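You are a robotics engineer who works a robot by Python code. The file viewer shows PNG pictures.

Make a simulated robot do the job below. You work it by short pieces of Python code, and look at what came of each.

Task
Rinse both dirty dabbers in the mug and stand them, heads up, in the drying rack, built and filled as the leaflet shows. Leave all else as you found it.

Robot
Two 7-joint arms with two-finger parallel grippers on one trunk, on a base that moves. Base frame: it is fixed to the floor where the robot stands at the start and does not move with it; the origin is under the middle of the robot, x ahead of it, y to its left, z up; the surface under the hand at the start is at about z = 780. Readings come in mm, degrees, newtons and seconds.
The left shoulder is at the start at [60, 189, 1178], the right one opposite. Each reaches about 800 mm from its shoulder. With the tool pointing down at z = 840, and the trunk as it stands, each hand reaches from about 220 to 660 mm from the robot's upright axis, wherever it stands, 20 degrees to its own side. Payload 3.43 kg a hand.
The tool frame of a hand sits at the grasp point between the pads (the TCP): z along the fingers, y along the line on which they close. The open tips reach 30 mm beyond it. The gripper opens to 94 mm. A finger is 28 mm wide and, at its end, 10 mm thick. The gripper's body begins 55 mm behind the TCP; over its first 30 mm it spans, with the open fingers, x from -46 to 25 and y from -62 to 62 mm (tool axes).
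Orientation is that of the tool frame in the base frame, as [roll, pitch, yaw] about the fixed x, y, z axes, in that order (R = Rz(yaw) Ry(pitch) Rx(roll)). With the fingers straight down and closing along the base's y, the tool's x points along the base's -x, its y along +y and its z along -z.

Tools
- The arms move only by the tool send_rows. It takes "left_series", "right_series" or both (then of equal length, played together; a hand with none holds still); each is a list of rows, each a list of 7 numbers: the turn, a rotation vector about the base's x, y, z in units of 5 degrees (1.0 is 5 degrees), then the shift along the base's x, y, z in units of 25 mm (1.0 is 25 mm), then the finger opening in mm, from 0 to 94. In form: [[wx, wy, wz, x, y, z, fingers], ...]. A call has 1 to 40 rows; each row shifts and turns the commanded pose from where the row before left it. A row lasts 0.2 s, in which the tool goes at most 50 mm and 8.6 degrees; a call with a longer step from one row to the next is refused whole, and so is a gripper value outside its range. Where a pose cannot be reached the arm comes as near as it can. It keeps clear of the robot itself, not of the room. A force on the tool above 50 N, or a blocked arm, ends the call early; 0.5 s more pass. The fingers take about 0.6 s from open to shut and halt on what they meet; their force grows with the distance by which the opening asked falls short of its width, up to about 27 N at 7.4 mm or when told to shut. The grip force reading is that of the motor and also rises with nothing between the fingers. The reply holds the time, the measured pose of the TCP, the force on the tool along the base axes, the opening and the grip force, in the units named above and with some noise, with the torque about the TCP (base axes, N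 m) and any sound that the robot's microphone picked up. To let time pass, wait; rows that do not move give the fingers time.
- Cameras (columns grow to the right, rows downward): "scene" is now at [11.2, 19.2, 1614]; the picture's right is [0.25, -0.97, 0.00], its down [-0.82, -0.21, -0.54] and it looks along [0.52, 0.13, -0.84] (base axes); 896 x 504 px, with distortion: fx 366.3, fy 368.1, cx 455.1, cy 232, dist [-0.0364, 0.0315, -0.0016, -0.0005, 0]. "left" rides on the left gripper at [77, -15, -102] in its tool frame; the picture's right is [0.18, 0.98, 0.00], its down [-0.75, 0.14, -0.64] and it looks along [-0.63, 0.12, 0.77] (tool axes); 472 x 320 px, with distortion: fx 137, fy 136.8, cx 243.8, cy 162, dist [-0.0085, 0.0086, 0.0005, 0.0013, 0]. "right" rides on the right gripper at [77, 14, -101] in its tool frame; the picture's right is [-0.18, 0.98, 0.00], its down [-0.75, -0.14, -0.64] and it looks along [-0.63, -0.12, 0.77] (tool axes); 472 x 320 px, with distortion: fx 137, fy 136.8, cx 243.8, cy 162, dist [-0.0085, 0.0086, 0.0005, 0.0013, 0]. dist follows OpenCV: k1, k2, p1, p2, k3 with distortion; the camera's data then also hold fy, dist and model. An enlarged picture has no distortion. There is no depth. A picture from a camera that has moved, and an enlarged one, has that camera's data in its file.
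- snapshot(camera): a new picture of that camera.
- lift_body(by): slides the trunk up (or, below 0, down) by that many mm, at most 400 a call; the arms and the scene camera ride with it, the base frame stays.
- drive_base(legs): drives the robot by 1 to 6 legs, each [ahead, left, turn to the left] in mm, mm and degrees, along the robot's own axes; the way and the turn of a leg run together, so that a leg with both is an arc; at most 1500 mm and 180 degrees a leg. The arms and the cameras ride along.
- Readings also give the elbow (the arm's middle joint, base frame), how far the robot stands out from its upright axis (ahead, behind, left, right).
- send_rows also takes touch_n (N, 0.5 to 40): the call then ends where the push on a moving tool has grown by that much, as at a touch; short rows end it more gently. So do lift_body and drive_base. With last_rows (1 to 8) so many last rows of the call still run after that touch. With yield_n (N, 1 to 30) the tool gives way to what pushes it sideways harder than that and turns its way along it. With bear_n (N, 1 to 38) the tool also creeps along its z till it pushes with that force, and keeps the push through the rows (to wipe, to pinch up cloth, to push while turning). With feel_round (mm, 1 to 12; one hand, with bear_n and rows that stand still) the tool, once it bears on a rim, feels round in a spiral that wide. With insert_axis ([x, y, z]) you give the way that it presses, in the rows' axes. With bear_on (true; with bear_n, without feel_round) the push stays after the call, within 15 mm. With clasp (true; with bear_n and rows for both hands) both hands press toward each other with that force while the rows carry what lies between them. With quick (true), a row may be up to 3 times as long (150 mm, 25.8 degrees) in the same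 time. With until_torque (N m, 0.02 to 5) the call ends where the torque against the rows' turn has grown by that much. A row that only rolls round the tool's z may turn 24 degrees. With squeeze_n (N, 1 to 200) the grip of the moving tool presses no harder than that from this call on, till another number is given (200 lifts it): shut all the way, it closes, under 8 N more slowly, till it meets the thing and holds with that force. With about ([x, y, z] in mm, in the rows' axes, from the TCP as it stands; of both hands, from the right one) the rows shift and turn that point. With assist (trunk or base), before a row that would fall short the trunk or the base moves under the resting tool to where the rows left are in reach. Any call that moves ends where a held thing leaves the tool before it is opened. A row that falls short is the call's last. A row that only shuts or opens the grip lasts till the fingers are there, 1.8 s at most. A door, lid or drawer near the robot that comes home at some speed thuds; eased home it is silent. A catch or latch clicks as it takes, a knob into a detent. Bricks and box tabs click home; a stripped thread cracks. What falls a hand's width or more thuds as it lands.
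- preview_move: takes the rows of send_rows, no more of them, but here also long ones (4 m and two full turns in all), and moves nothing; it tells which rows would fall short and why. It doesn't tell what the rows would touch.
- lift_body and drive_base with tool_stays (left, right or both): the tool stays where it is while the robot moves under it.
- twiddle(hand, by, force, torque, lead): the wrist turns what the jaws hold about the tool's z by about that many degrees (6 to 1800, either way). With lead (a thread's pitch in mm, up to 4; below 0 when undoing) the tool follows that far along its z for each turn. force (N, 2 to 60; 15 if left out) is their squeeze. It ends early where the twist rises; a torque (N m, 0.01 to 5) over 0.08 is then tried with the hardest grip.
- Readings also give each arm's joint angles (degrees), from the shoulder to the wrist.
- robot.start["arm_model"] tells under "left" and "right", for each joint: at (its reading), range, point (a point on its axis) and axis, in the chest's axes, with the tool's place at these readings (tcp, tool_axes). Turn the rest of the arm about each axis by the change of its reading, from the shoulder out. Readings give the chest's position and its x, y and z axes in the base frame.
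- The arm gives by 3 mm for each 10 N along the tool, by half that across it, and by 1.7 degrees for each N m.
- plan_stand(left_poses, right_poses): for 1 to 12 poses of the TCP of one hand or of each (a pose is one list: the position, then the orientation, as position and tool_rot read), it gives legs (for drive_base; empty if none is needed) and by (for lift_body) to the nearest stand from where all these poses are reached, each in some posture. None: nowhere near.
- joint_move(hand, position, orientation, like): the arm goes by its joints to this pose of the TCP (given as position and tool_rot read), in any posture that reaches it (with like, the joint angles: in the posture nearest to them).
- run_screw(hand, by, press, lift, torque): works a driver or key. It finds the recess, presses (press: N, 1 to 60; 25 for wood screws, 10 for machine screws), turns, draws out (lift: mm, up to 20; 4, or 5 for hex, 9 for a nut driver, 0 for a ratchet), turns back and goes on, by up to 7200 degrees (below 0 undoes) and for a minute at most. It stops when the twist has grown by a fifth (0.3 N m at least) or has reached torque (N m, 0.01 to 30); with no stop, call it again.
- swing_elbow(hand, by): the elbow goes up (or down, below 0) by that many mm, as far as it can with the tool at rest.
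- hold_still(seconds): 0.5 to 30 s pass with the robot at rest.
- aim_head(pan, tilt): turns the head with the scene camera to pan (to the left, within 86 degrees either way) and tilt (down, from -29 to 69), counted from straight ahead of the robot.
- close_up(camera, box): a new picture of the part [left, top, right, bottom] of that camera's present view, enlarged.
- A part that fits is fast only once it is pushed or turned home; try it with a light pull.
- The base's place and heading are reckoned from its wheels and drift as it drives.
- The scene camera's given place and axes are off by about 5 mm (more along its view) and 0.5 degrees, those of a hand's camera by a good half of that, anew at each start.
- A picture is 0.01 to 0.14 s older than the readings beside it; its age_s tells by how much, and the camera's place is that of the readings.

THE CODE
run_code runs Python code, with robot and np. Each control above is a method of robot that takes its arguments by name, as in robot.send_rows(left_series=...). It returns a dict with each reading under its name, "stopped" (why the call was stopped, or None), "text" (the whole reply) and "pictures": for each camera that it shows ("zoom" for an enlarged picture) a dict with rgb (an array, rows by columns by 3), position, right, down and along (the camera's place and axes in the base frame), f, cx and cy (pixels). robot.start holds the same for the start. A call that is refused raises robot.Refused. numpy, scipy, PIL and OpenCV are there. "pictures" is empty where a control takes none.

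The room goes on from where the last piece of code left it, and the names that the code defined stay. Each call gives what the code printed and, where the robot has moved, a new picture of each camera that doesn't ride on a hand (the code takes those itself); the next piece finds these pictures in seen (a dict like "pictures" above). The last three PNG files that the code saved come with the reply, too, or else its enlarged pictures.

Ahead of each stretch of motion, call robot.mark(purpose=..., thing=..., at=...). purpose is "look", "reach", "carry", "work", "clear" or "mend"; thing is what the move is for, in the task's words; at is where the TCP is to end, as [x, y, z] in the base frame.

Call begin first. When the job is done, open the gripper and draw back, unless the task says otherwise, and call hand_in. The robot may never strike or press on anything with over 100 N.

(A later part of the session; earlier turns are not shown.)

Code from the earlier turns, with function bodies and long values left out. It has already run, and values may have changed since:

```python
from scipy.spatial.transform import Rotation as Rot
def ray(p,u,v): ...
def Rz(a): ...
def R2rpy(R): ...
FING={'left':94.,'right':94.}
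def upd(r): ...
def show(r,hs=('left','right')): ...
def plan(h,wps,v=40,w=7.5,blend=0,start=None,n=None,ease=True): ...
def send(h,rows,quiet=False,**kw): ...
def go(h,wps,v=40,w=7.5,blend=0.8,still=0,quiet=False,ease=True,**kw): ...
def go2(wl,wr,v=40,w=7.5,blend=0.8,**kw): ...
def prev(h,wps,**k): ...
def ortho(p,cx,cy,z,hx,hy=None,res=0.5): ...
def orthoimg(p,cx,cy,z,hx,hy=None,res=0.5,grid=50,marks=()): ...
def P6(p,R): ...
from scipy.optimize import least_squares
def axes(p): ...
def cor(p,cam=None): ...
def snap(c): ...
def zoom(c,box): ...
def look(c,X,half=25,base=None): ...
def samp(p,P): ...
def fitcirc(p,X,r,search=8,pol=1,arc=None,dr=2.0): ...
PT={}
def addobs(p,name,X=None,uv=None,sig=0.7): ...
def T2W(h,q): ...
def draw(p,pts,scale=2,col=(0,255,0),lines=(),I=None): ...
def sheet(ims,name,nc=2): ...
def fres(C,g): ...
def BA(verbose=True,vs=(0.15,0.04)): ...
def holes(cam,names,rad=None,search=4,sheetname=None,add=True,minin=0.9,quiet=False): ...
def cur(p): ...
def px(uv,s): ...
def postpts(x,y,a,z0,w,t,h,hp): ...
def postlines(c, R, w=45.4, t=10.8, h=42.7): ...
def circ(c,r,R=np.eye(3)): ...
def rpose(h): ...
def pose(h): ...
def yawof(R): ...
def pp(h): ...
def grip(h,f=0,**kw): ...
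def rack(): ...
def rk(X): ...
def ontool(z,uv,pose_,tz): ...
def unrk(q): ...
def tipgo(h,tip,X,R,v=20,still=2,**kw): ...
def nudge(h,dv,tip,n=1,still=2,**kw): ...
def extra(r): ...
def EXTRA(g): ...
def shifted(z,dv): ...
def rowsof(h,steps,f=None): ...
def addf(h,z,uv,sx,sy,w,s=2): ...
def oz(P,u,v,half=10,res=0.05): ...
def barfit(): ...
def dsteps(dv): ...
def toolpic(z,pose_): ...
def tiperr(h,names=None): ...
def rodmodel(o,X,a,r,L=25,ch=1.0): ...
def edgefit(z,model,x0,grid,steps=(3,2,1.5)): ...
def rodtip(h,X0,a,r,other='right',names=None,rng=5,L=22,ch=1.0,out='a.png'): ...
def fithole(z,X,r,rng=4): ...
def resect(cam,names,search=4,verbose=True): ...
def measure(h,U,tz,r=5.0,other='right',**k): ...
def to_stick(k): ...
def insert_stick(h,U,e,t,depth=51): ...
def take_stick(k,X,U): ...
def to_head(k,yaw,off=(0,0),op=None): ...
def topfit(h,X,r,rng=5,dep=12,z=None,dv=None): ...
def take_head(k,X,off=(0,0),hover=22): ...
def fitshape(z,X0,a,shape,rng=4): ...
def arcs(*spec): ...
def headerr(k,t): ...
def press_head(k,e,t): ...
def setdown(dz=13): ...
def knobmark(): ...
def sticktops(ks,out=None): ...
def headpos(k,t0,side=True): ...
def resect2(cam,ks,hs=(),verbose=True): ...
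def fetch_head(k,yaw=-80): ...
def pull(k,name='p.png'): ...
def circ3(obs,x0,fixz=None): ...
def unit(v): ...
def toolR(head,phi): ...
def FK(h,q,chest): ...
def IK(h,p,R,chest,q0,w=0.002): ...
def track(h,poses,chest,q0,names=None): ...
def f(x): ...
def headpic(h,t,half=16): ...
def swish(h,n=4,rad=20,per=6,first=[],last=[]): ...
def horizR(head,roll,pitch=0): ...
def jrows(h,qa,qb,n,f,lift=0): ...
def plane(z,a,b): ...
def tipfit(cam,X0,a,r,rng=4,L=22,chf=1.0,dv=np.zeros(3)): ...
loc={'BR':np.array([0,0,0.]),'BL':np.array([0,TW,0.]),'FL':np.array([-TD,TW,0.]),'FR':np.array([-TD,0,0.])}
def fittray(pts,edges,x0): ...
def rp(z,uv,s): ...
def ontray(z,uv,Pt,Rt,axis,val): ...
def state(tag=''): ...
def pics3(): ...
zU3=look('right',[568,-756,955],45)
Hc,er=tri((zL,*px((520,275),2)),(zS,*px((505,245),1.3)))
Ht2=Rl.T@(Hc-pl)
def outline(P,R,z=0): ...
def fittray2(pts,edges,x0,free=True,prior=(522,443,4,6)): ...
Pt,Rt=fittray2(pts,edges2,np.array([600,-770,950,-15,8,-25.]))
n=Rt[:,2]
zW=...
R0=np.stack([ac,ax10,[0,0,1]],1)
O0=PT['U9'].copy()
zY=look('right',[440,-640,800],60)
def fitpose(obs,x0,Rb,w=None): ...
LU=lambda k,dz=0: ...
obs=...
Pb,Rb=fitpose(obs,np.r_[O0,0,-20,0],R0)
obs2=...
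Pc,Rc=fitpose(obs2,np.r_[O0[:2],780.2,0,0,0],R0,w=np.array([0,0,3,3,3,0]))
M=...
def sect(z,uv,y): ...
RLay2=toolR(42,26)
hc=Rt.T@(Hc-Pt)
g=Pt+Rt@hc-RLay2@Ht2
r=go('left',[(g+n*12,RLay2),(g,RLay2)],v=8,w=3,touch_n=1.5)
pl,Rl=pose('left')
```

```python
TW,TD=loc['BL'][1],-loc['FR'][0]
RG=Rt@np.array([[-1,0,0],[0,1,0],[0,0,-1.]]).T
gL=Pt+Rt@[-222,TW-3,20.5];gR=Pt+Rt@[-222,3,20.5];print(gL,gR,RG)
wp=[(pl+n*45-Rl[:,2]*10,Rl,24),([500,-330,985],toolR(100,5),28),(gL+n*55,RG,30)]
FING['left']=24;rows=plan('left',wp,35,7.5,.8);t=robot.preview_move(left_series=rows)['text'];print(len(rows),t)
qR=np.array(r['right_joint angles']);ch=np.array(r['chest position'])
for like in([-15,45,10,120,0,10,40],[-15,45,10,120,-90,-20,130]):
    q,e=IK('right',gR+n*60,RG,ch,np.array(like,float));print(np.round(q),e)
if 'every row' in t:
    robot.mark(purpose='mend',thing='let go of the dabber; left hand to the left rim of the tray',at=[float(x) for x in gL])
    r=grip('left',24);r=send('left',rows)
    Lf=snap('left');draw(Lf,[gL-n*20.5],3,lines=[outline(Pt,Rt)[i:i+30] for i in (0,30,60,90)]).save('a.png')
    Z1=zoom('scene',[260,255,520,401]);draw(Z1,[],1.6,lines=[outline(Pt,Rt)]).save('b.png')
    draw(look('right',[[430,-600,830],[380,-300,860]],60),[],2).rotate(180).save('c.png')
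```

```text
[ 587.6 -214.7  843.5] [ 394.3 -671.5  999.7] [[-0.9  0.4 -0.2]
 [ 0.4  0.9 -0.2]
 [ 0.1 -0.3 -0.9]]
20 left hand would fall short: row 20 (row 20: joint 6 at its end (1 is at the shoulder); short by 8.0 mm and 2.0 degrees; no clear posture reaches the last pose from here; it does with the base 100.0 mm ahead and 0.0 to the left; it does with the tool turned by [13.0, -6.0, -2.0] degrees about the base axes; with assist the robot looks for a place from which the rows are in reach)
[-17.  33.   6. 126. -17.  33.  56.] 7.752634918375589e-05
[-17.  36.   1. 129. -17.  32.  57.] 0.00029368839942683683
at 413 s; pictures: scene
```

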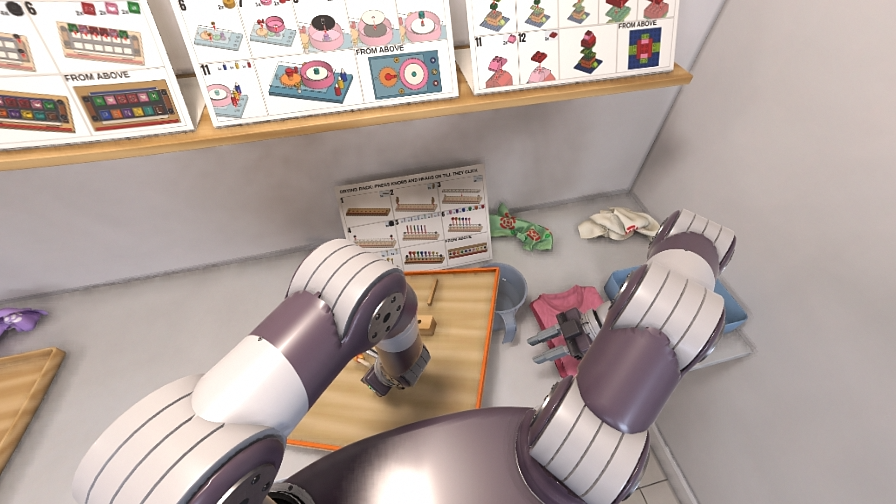

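```python
qL=np.array(r['left_joint angles'])
def Ry(a): return Rot.from_euler('y',a,degrees=True).as_matrix()
Cn=Pt+Rt@[-222,TW/2,0];print('centre',Cn)
for tl in(8,12,16):
    RGl=Rt@Ry(-tl)@Rt.T@RG;print('tilt',tl,Rt.T@RGl[:,2])
    tipz=-9.5+14*np.sin(np.radians(tl));gl=Pt+Rt@[-222,TW-3,tipz]-RGl[:,2]*30
    L=(Rt.T@(gl-Cn),Rt.T@RGl)
    def hand(C,R,L): return C+R@L[0],R@L[1]
    track('left',[(gl-RGl[:,2]*50,RGl),(gl,RGl),hand(Cn+[15,0,40],Rt,L),hand(np.array([505,-443,985.]),Rz(0),L),hand(np.array([540,-443,798.]),Rz(0),L)],ch,np.array([15,60,20,70,-10,30,-30.]),['hover','grip','lift','level','down'])
Lr=(Rt.T@(gR-Cn),Rt.T@RG)
track('right',[(gR+n*55,RG),(gR,RG),hand(Cn+[15,0,40],Rt,Lr),hand(np.array([505,-443,985.]),Rz(0),Lr),hand(np.array([540,-443,798.]),Rz(0),Lr)],ch,np.array([-17,33,6,126,-17,33,56.]),['hover','grip','lift','level','down'])
```

```text
centre [ 486.4 -447.8  902.2]
tilt 8 [ 0.1  0.  -1. ]
left hover [22.0, 72.0, 16.0, 58.0, 18.0, 48.0, -58.0] err 0.0 worst 0.0
left grip [21.0, 79.0, 16.0, 54.0, 19.0, 45.0, -59.0] err 0.0 worst 0.0
left lift [20.0, 74.0, 14.0, 56.0, 18.0, 48.0, -57.0] err 0.0 worst 0.0
left level [24.0, 31.0, 28.0, 104.0, 17.0, 11.0, -40.0] err 0.0 worst 0.0
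left down [22.0, 62.0, 38.0, 67.0, 30.0, 6.0, -51.0] err 0.0 worst 0.0
tilt 12 [ 0.2  0.  -1. ]
left hover [24.0, 68.0, 19.0, 61.0, 23.0, 43.0, -64.0] err 0.0 worst 0.0
left grip [22.0, 76.0, 19.0, 56.0, 25.0, 41.0, -65.0] err 0.0 worst 0.0
left lift [21.0, 71.0, 18.0, 59.0, 24.0, 44.0, -62.0] err 0.0 worst 0.0
left level [25.0, 24.0, 38.0, 101.0, 38.0, 8.0, -62.0] err 0.0 worst 0.0
left down [22.0, 54.0, 57.0, 55.0, 50.0, 6.0, -72.0] err 0.0 worst 0.0
tilt 16 [ 0.3  0.  -1. ]
left hover [25.0, 65.0, 22.0, 63.0, 30.0, 40.0, -72.0] err 0.0 worst 0.0
left grip [23.0, 73.0, 22.0, 58.0, 32.0, 38.0, -72.0] err 0.0 worst 0.0
left lift [23.0, 68.0, 21.0, 61.0, 30.0, 40.0, -69.0] err 0.0 worst 0.0
left level [26.0, 15.0, 53.0, 93.0, 56.0, 8.0, -81.0] err 0.0 worst 0.0
left down [23.0, 48.0, 71.0, 43.0, 67.0, 7.0, -89.0] err 0.0 worst 0.0
right hover [-17.0, 33.0, 6.0, 126.0, -17.0, 32.0, 57.0] err 0.0 worst 0.0
right grip [-15.0, 39.0, 13.0, 124.0, -26.0, 22.0, 65.0] err 0.0 worst 0.0
right lift [-14.0, 34.0, 8.0, 125.0, -20.0, 30.0, 57.0] err 0.0 worst 0.0
right level [0.0, 43.0, 6.0, 116.0, -0.0, 15.0, -0.0] err 0.0 worst 0.0
right down [0.0, 77.0, 7.0, 88.0, -0.0, 8.0, 0.0] err 0.0 worst 0.0
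at 413 s; pictures: none, as the robot has not moved
```

```python
tl=8;RGl=Rt@Ry(-tl)@Rt.T@RG;tipz=-9.5+14*np.sin(np.radians(tl));gL=Pt+Rt@[-222,TW-3,tipz]-RGl[:,2]*30
wp=[(pl+n*45-Rl[:,2]*10,Rl,24),([500,-330,985],toolR(100,5),28),(gL+n*45,RGl,30)]
FING['left']=24;rows=plan('left',wp,35,7.5,.8);t=robot.preview_move(left_series=rows)['text'];print(len(rows),t)
if 'every row' in t:
    robot.mark(purpose='mend',thing='let go of the dabber; left hand to the left rim of the tray',at=[float(x) for x in gL])
    r=grip('left',24);r=send('left',rows)
    Lf=snap('left');draw(Lf,[gL-n*20.5],3,lines=[outline(Pt,Rt)[i:i+30] for i in (0,30,60,90)]).save('a.png')
    Z1=zoom('scene',[260,255,520,401]);draw(Z1,[],1.6,lines=[outline(Pt,Rt)]).save('b.png')
    draw(look('right',[[430,-600,830],[380,-300,860]],60),[],2).rotate(180).save('c.png')
```

```text
20 every row is in reach
t 413.5 stopped: None
  left [402.7, -455.7, 955.0] [179.7, -26.0, 42.2] F [-0.1, 0.2, 0.1] T [0.01, 0.01, 0.0] w 23.6 g 0.0 J [-46.8, 22.7, 56.6, 98.7, -89.0, 25.9, -3.7]
  > left joints allow a turn about the tool's z of: [190.0, -210.0]
t 418.9 stopped: None
  left [593.8, -201.8, 888.7] [-162.5, 0.8, 157.3] F [0.0, 0.5, 0.6] T [-0.02, 0.01, -0.02] w 29.7 g 0.0 J [19.9, 80.5, -2.1, 67.7, 18.2, 47.0, -57.7]
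  > left joints allow a turn about the tool's z of: [110.0, -230.0]
at 422 s; pictures: scene, a.png, b.png, c.png
```

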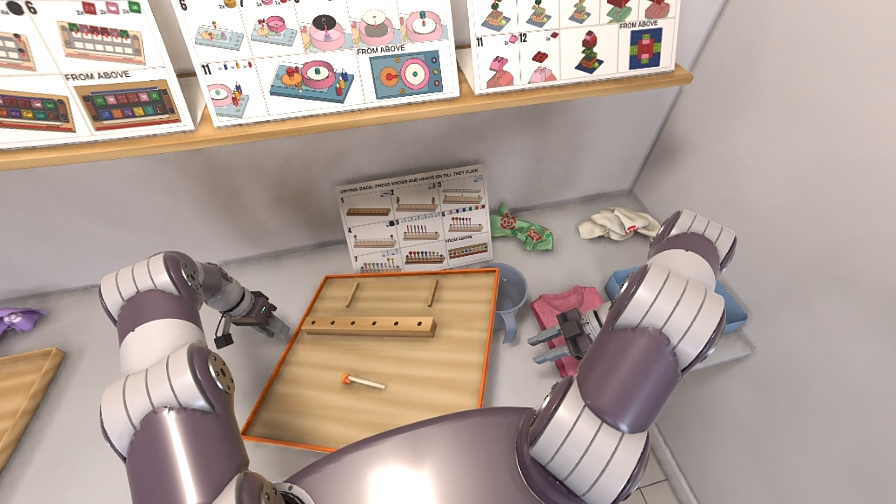

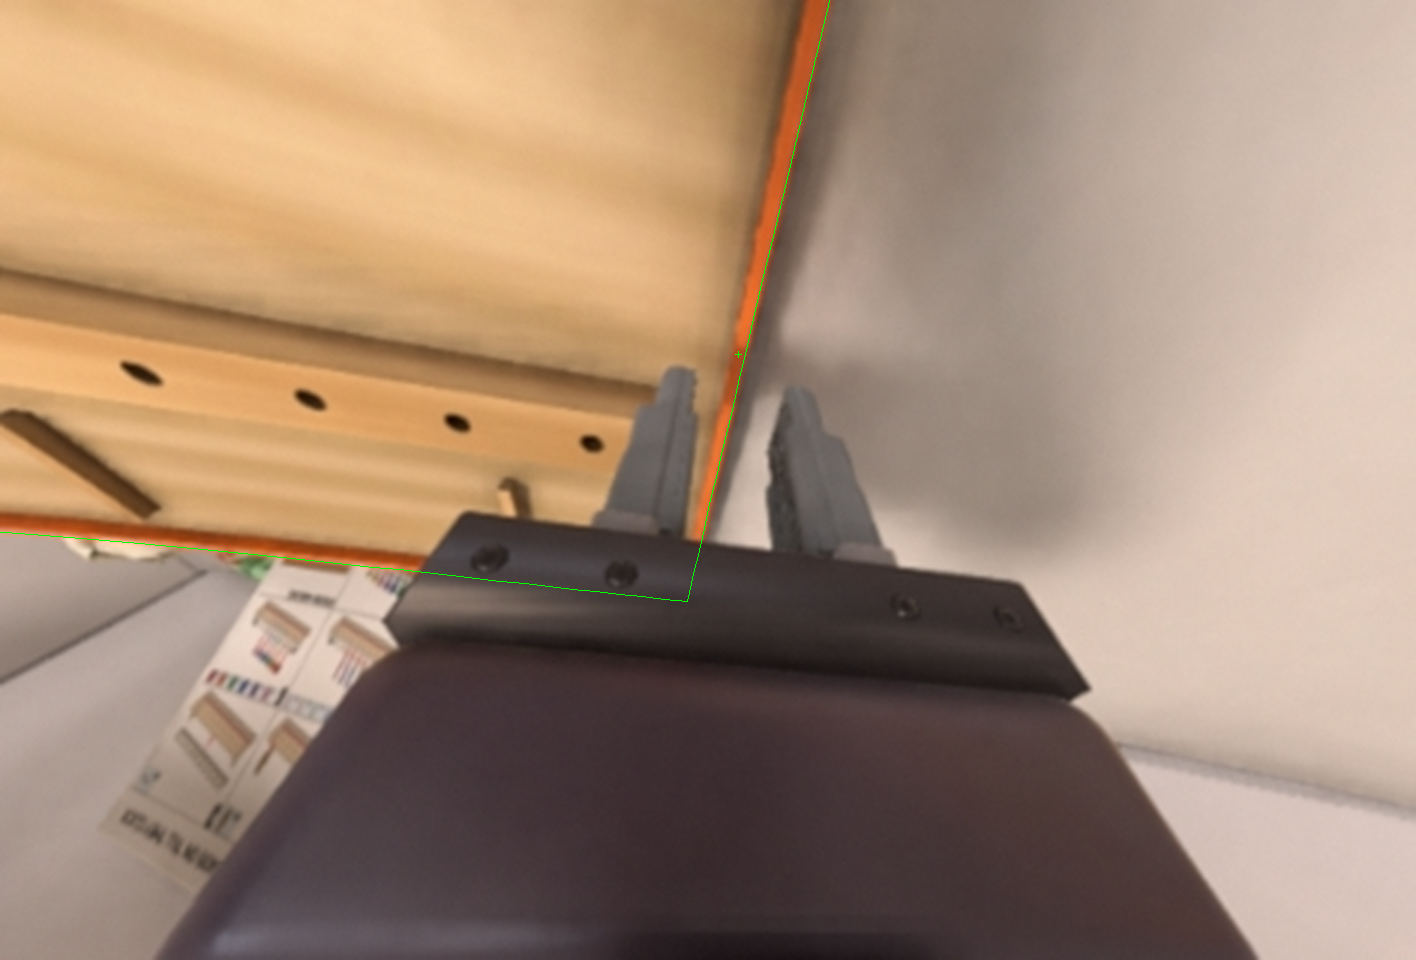

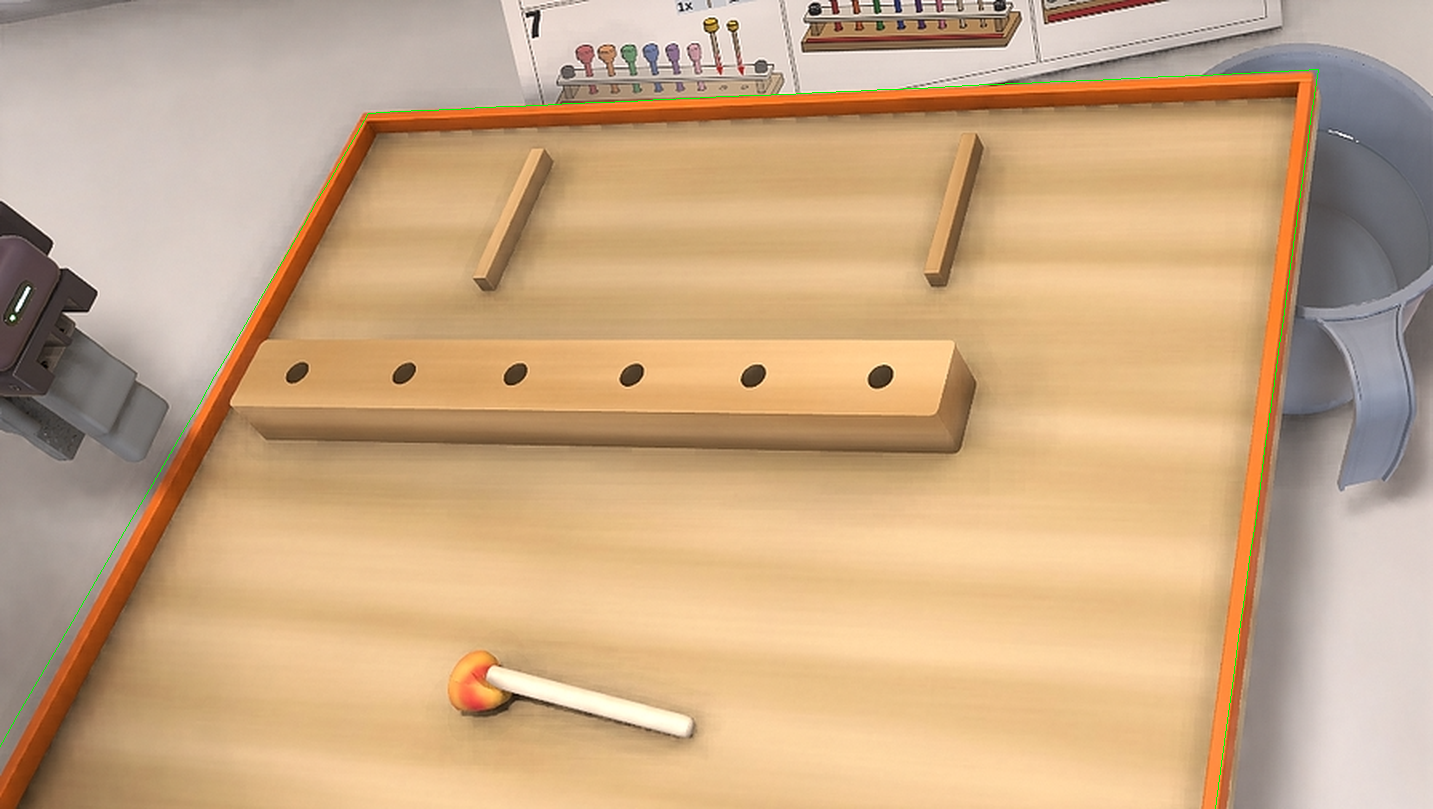

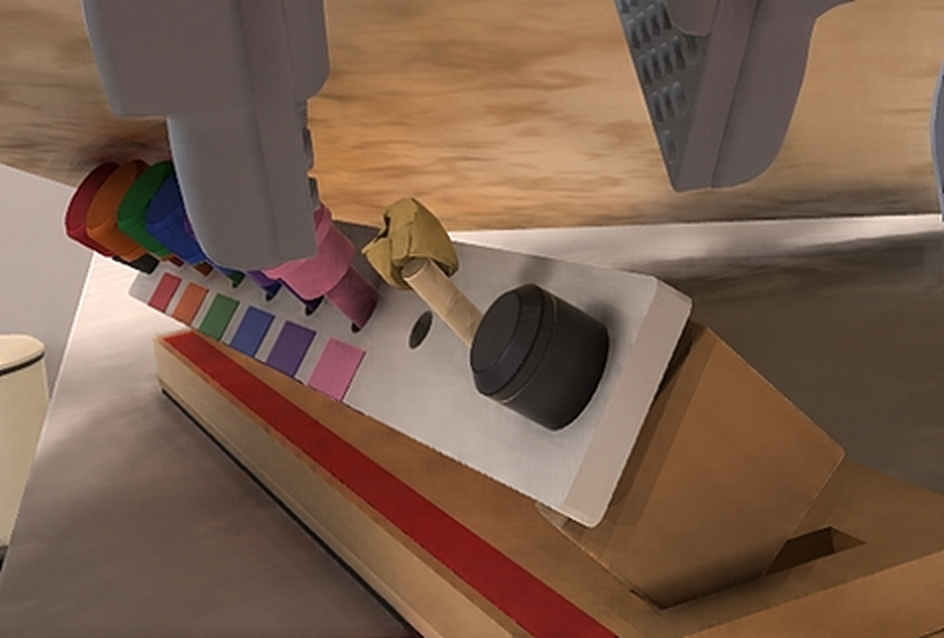

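```python
Sf=seen['scene']
pts=[(Z1,px((364,114),1.6),'BL'),(Z1,px((1316,72),1.6),'BR'),(Sf,(241.5,436.5),'FL'),(zU3,rp(zU3,(1033,221),2.5),'BR')]
edges=[(Z1,px((163,480),1.6),'BL','FL'),(Z1,px((0,772),1.6),'BL','FL'),(Z1,px((1218,805),1.6),'BR','FR'),(Lf,px((828,0),3),'BL','FL'),(Lf,px((700,538),3),'BL','FL'),(Lf,px((0,533),3),'BR','BL')]
Pt,Rt=fittray2(pts,edges,np.array([589,-772,956,-17,5,-25.]),prior=(526,444,.5,.5));n=Rt[:,2]
RG=Rt@np.array([[-1,0,0],[0,1,0],[0,0,-1.]]).T;XL=-378
gL=Pt+Rt@[XL,TW-3,20];print(gL)
wp=[(gL+n*32+Rt[:,0]*15,RG,30),(gL+n*12,RG,30)]
rows=plan('left',wp,45,7,.6);t=robot.preview_move(left_series=rows)['text'];print(len(rows),t)
if 'every row' in t:
    robot.mark(purpose='mend',thing='left rim of the tray: take its weight off the rack',at=[float(x) for x in gL])
    r=send('left',rows)
    r=send('left',rowsof('left',[(-n*16,4)]),touch_n=1.5)
    pl,Rl=pose('left')
    draw(look('left',pl+Rl@[0,0,25],40),[],2).save('a.png');draw(look('scene',pl+Rl@[0,0,25],60),[],1.2).save('b.png')
    zW=look('right',[[430,-600,830],[380,-300,860]],60);draw(zW,[],2).rotate(180).save('c.png')
    if r['stopped']:
        r=send('left',[[0,0,0]+[float(x) for x in n*.5/25]+[0.]],squeeze_n=200)
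```

```text
pose [ 589.2 -770.8  956.4  -17.4    4.9  -24.3  525.9  444. ] res [ 0.1 -0.4  0.   0.9  0.   0.6  0.6  0.7  0.5 -1.1  1.  -0.2  0.1  1.   1.6  0.3 -2.   0.3 -0.1  0.1] {'BR': array([ 589.2, -770.8,  956.4]), 'BL': array([ 783.5, -308. ,  799.6]), 'FL': array([ 380.3, -125.9,  837.2]), 'FR': array([ 185.9, -588.8,  994. ])}
[ 443.1 -150.8  851.5]
6 every row is in reach
t 423.5 stopped: None
  left [445.8, -146.9, 863.2] [-162.3, -4.8, 155.4] F [-0.1, 0.0, -0.1] T [0.03, 0.0, -0.02] w 29.7 g 0.1 J [32.5, 70.2, 9.0, 88.0, 10.6, 30.6, -67.4]
  > left joints allow a turn about the tool's z of: [100.0, -240.0]
t 425.4 stopped: stopped in row 4 (left hand): the force on the tool changed by as much as was asked; the commanded pose now lies on the row's line, as far along as the tool got
  left [443.0, -150.9, 847.4] [-162.3, -4.8, 155.4] F [-0.1, 0.4, -0.2] T [0.0, 0.0, 0.0] w 29.7 g 0.0 J [32.2, 72.3, 9.7, 86.8, 11.2, 29.1, -67.7]
  > left joints allow a turn about the tool's z of: [100.0, -240.0]
  > heard: thud
  > stopped in row 4 (left hand): the force on the tool changed by as much as was asked; the commanded pose now lies on the row's line, as far along as the tool got
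t 428.0 stopped: None
  left [442.7, -151.6, 848.0] [-162.3, -4.9, 155.4] F [0.6, 0.5, 0.5] T [0.0, -0.01, -0.01] w 0.1 g 21.0 J [32.3, 72.1, 9.8, 87.0, 11.2, 29.0, -67.7]
  > left joints allow a turn about the tool's z of: [100.0, -240.0]
at 428 s; pictures: scene, a.png, b.png, c.png
```

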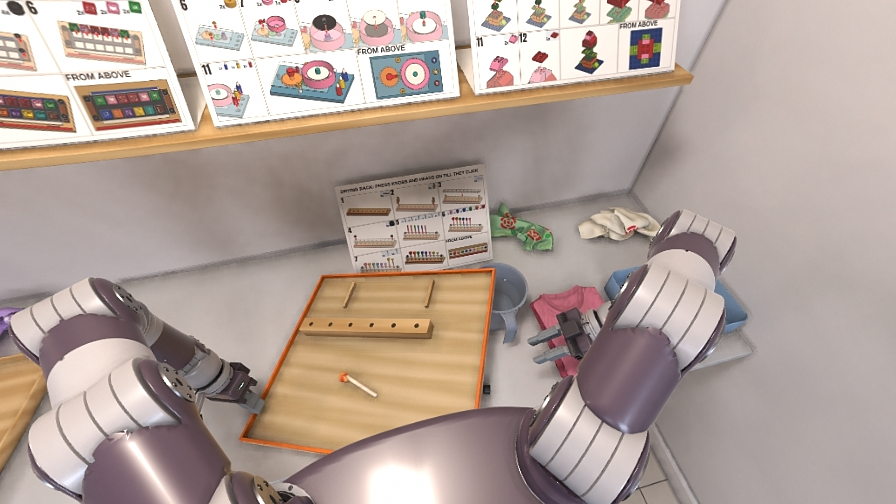

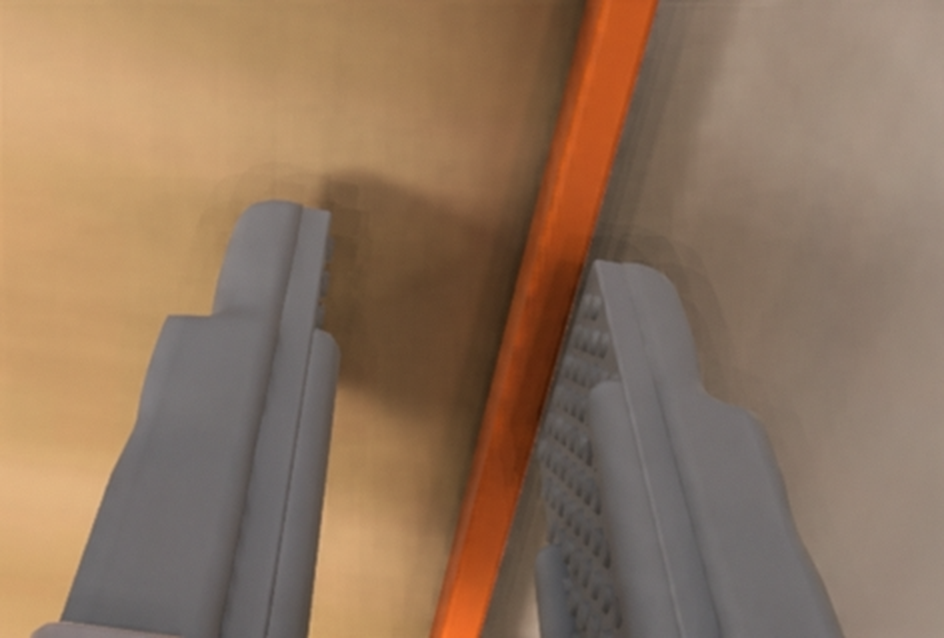

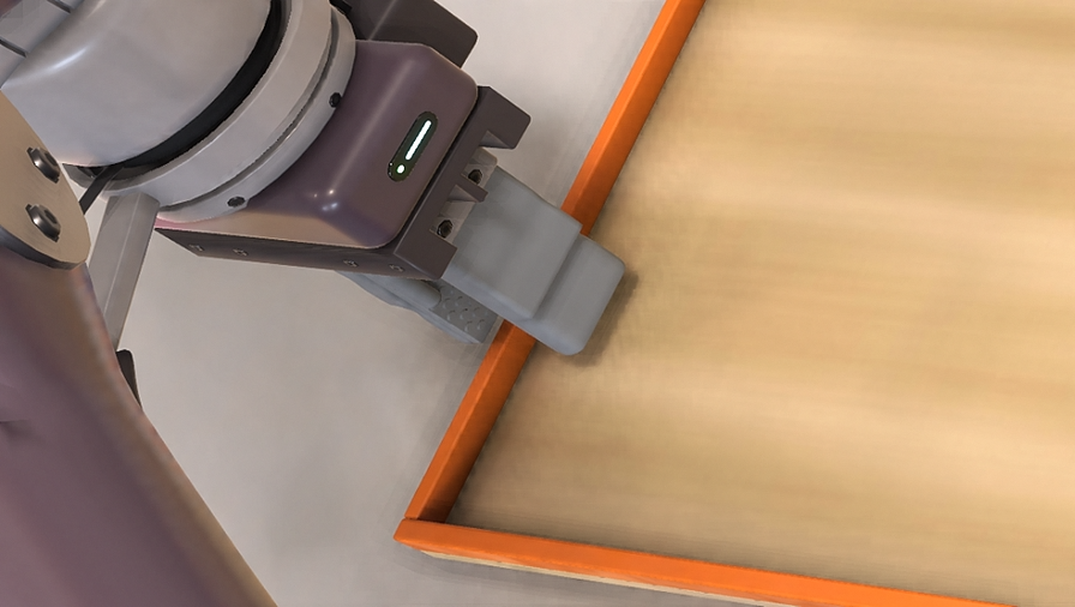

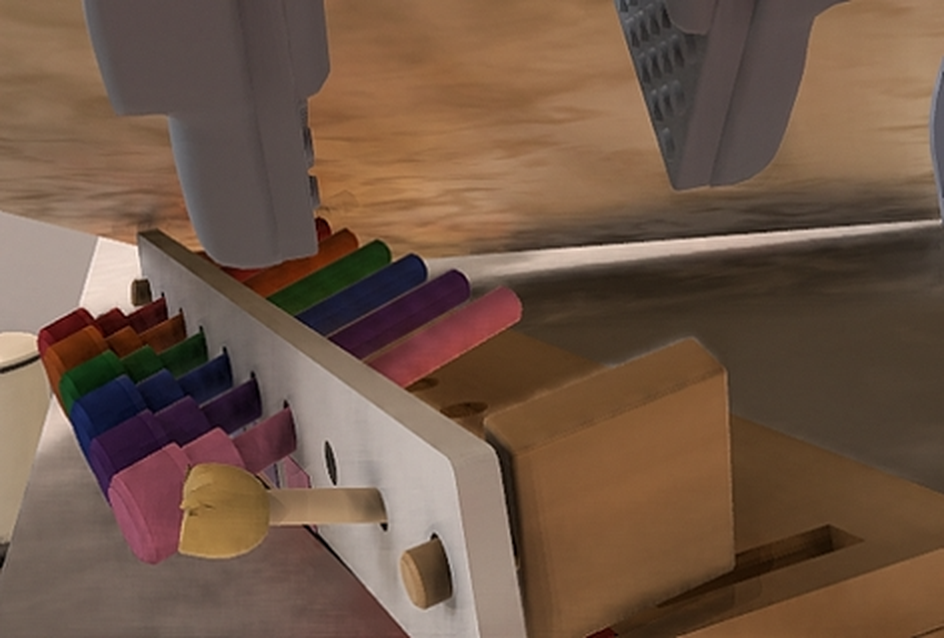

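```python
Rf=snap('right');Lf=snap('left');Sf=snap('scene')
draw(Rf,[],3).rotate(180).save('a.png');draw(Lf,[],3).save('b.png')
zF=zoom('right',[265,0,385,81]);zF=zoom('right',[255,0,415,108]);draw(zF,[],3).rotate(180).save('c.png')
```

```text
at 429 s; pictures: a.png, b.png, c.png
```

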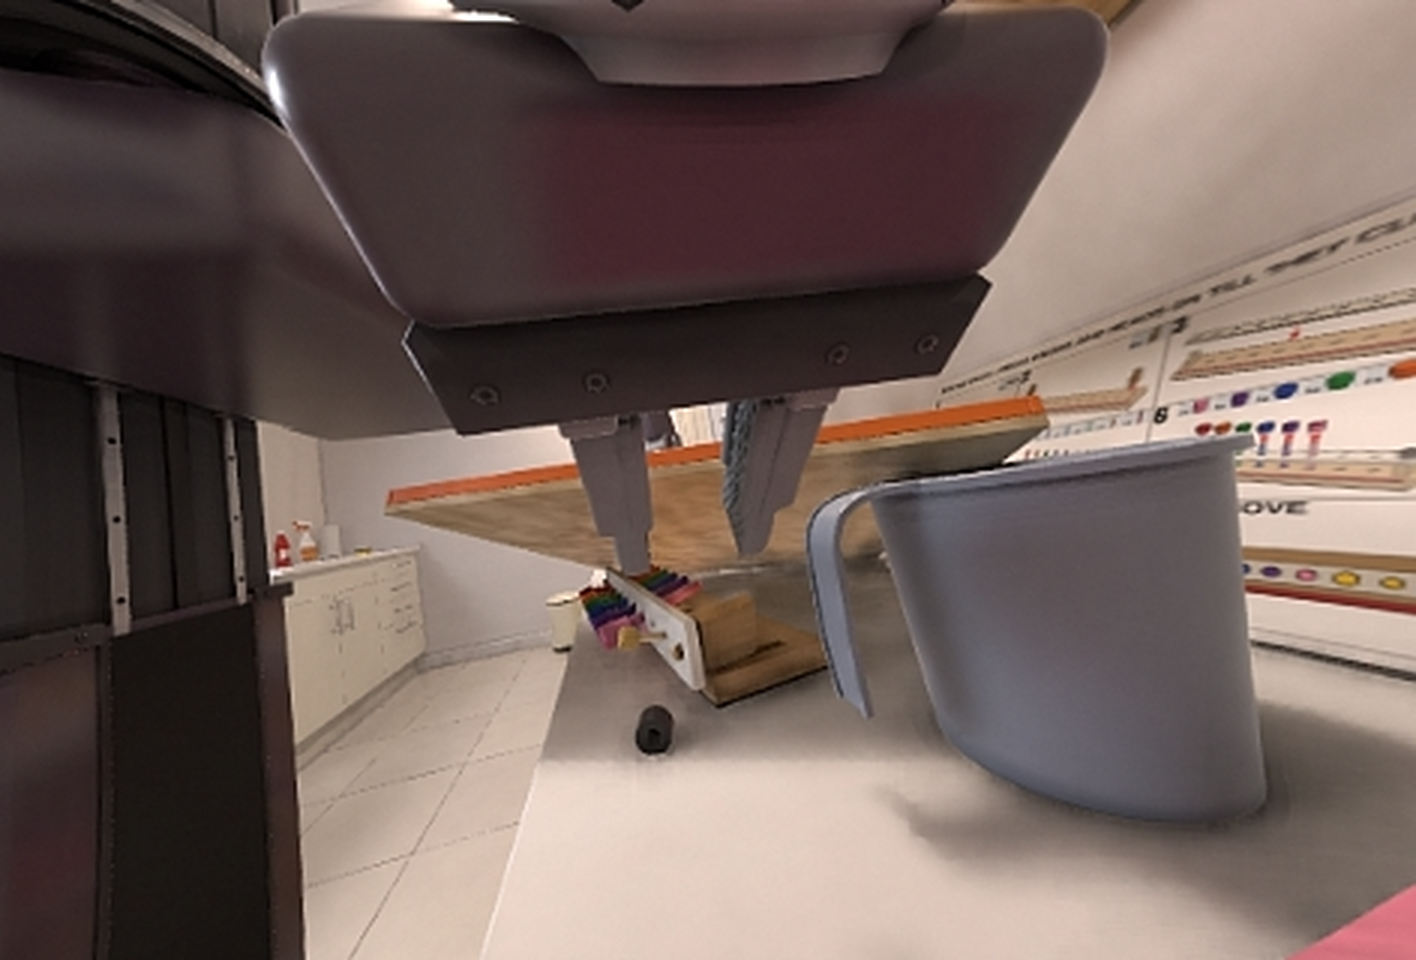

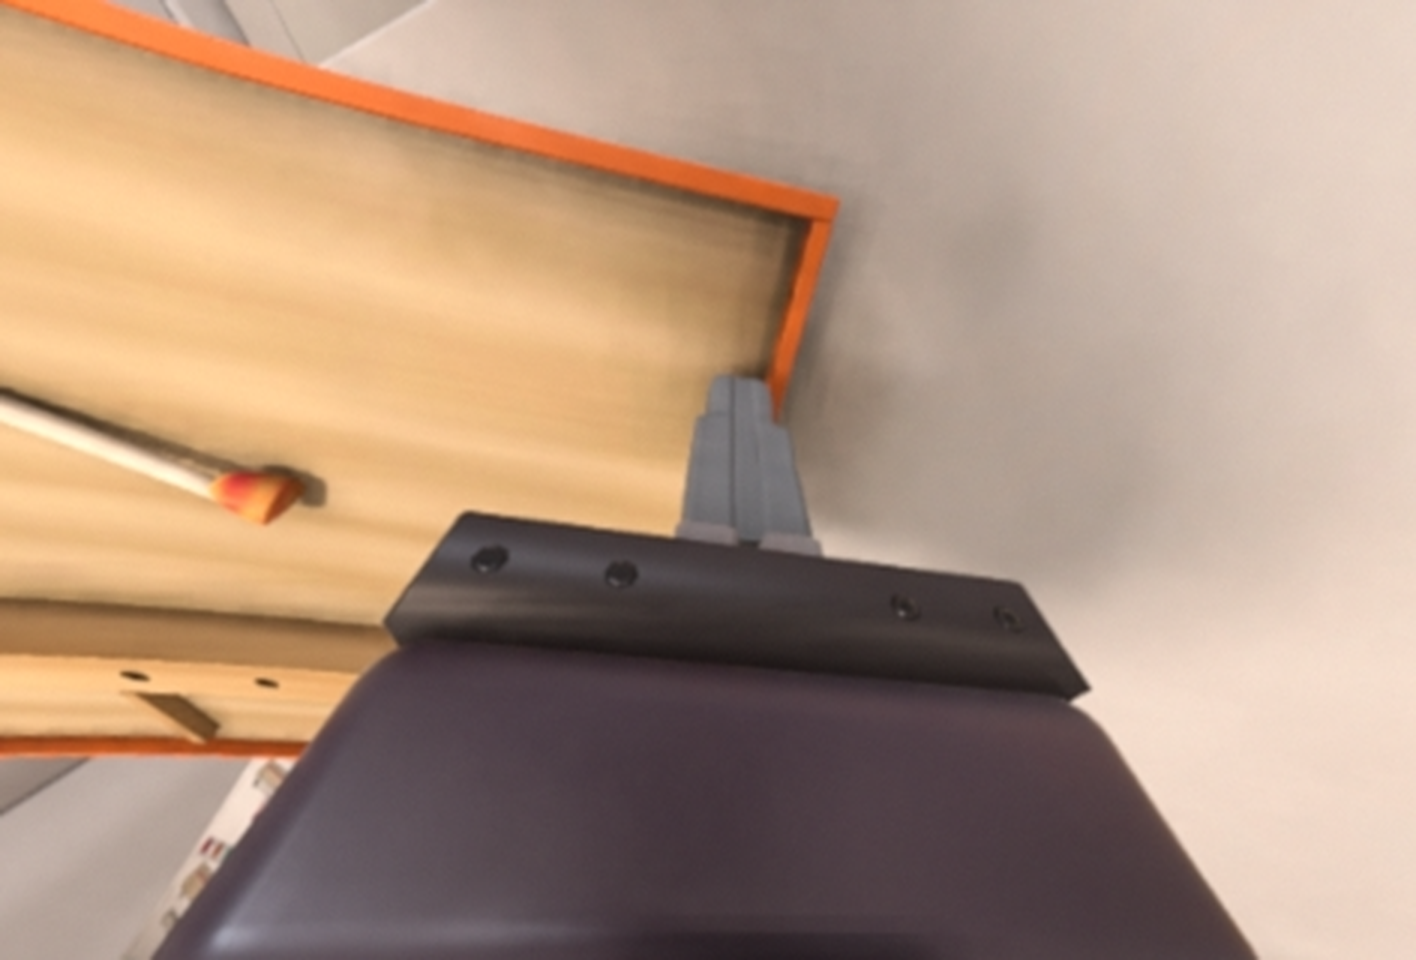

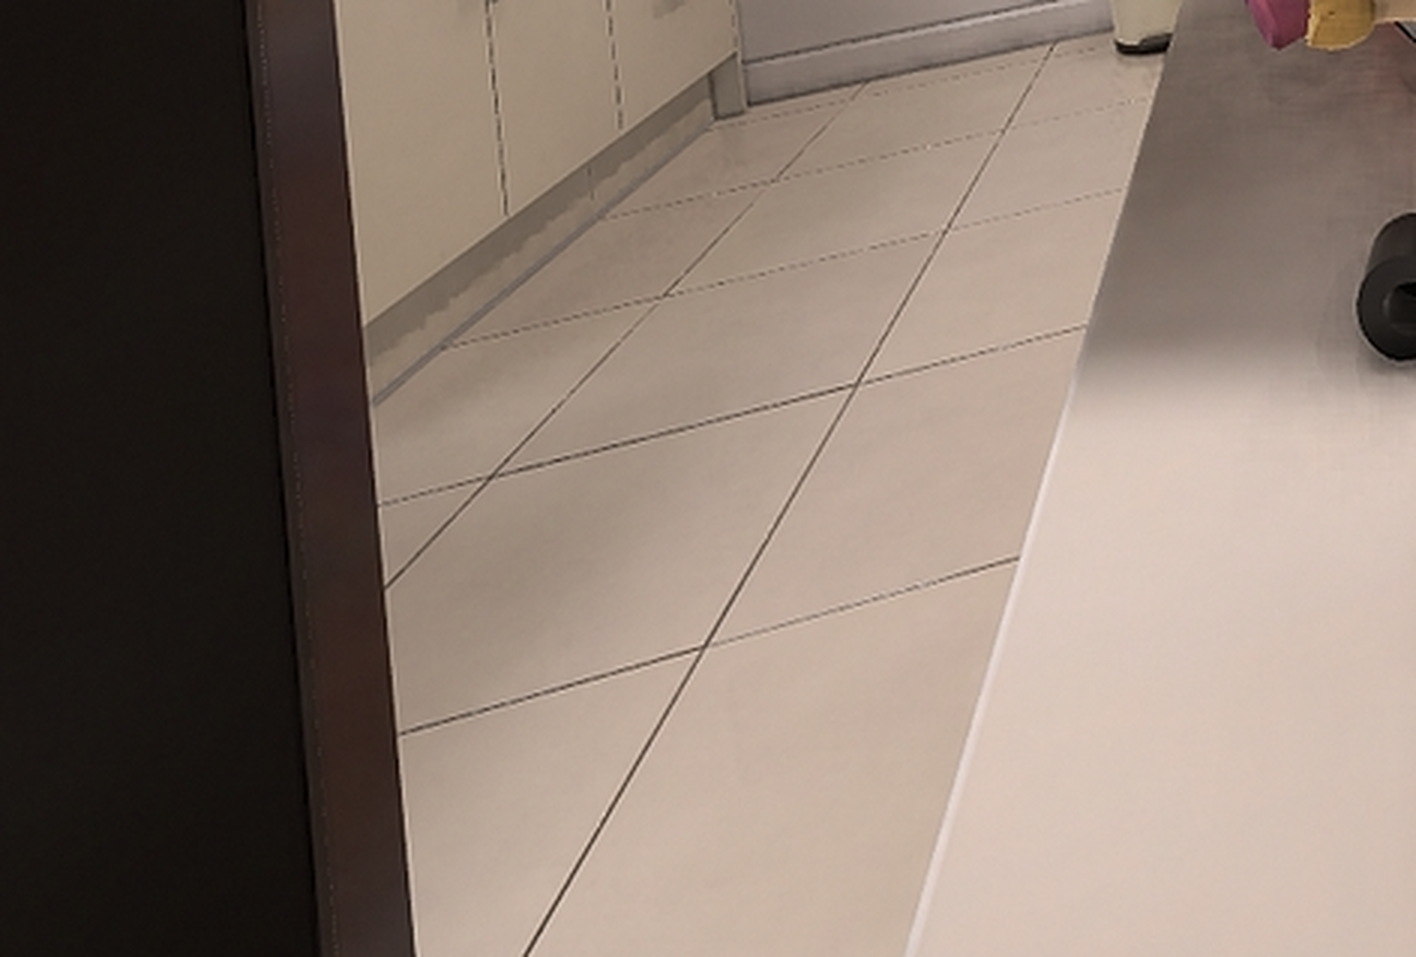

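```python
Z1=zoom('scene',[230,255,520,418]);Z2=zoom('scene',[230,340,520,503]);Sf=snap('scene')
draw(Z1,[],1.6).save('b.png');draw(Z2,[],1.6).save('c.png')
robot.mark(purpose='look',thing='the knob that fell',at=[float(x) for x in pose('left')[0]])
r=upd(robot.aim_head(pan=70,tilt=69));print(r['head pan, tilt'])
Sk=snap('scene');draw(Sk,[],2).save('a.png')
```

```text
[70.0, 68.7]
at 432 s; pictures: scene, b.png, c.png, a.png
```

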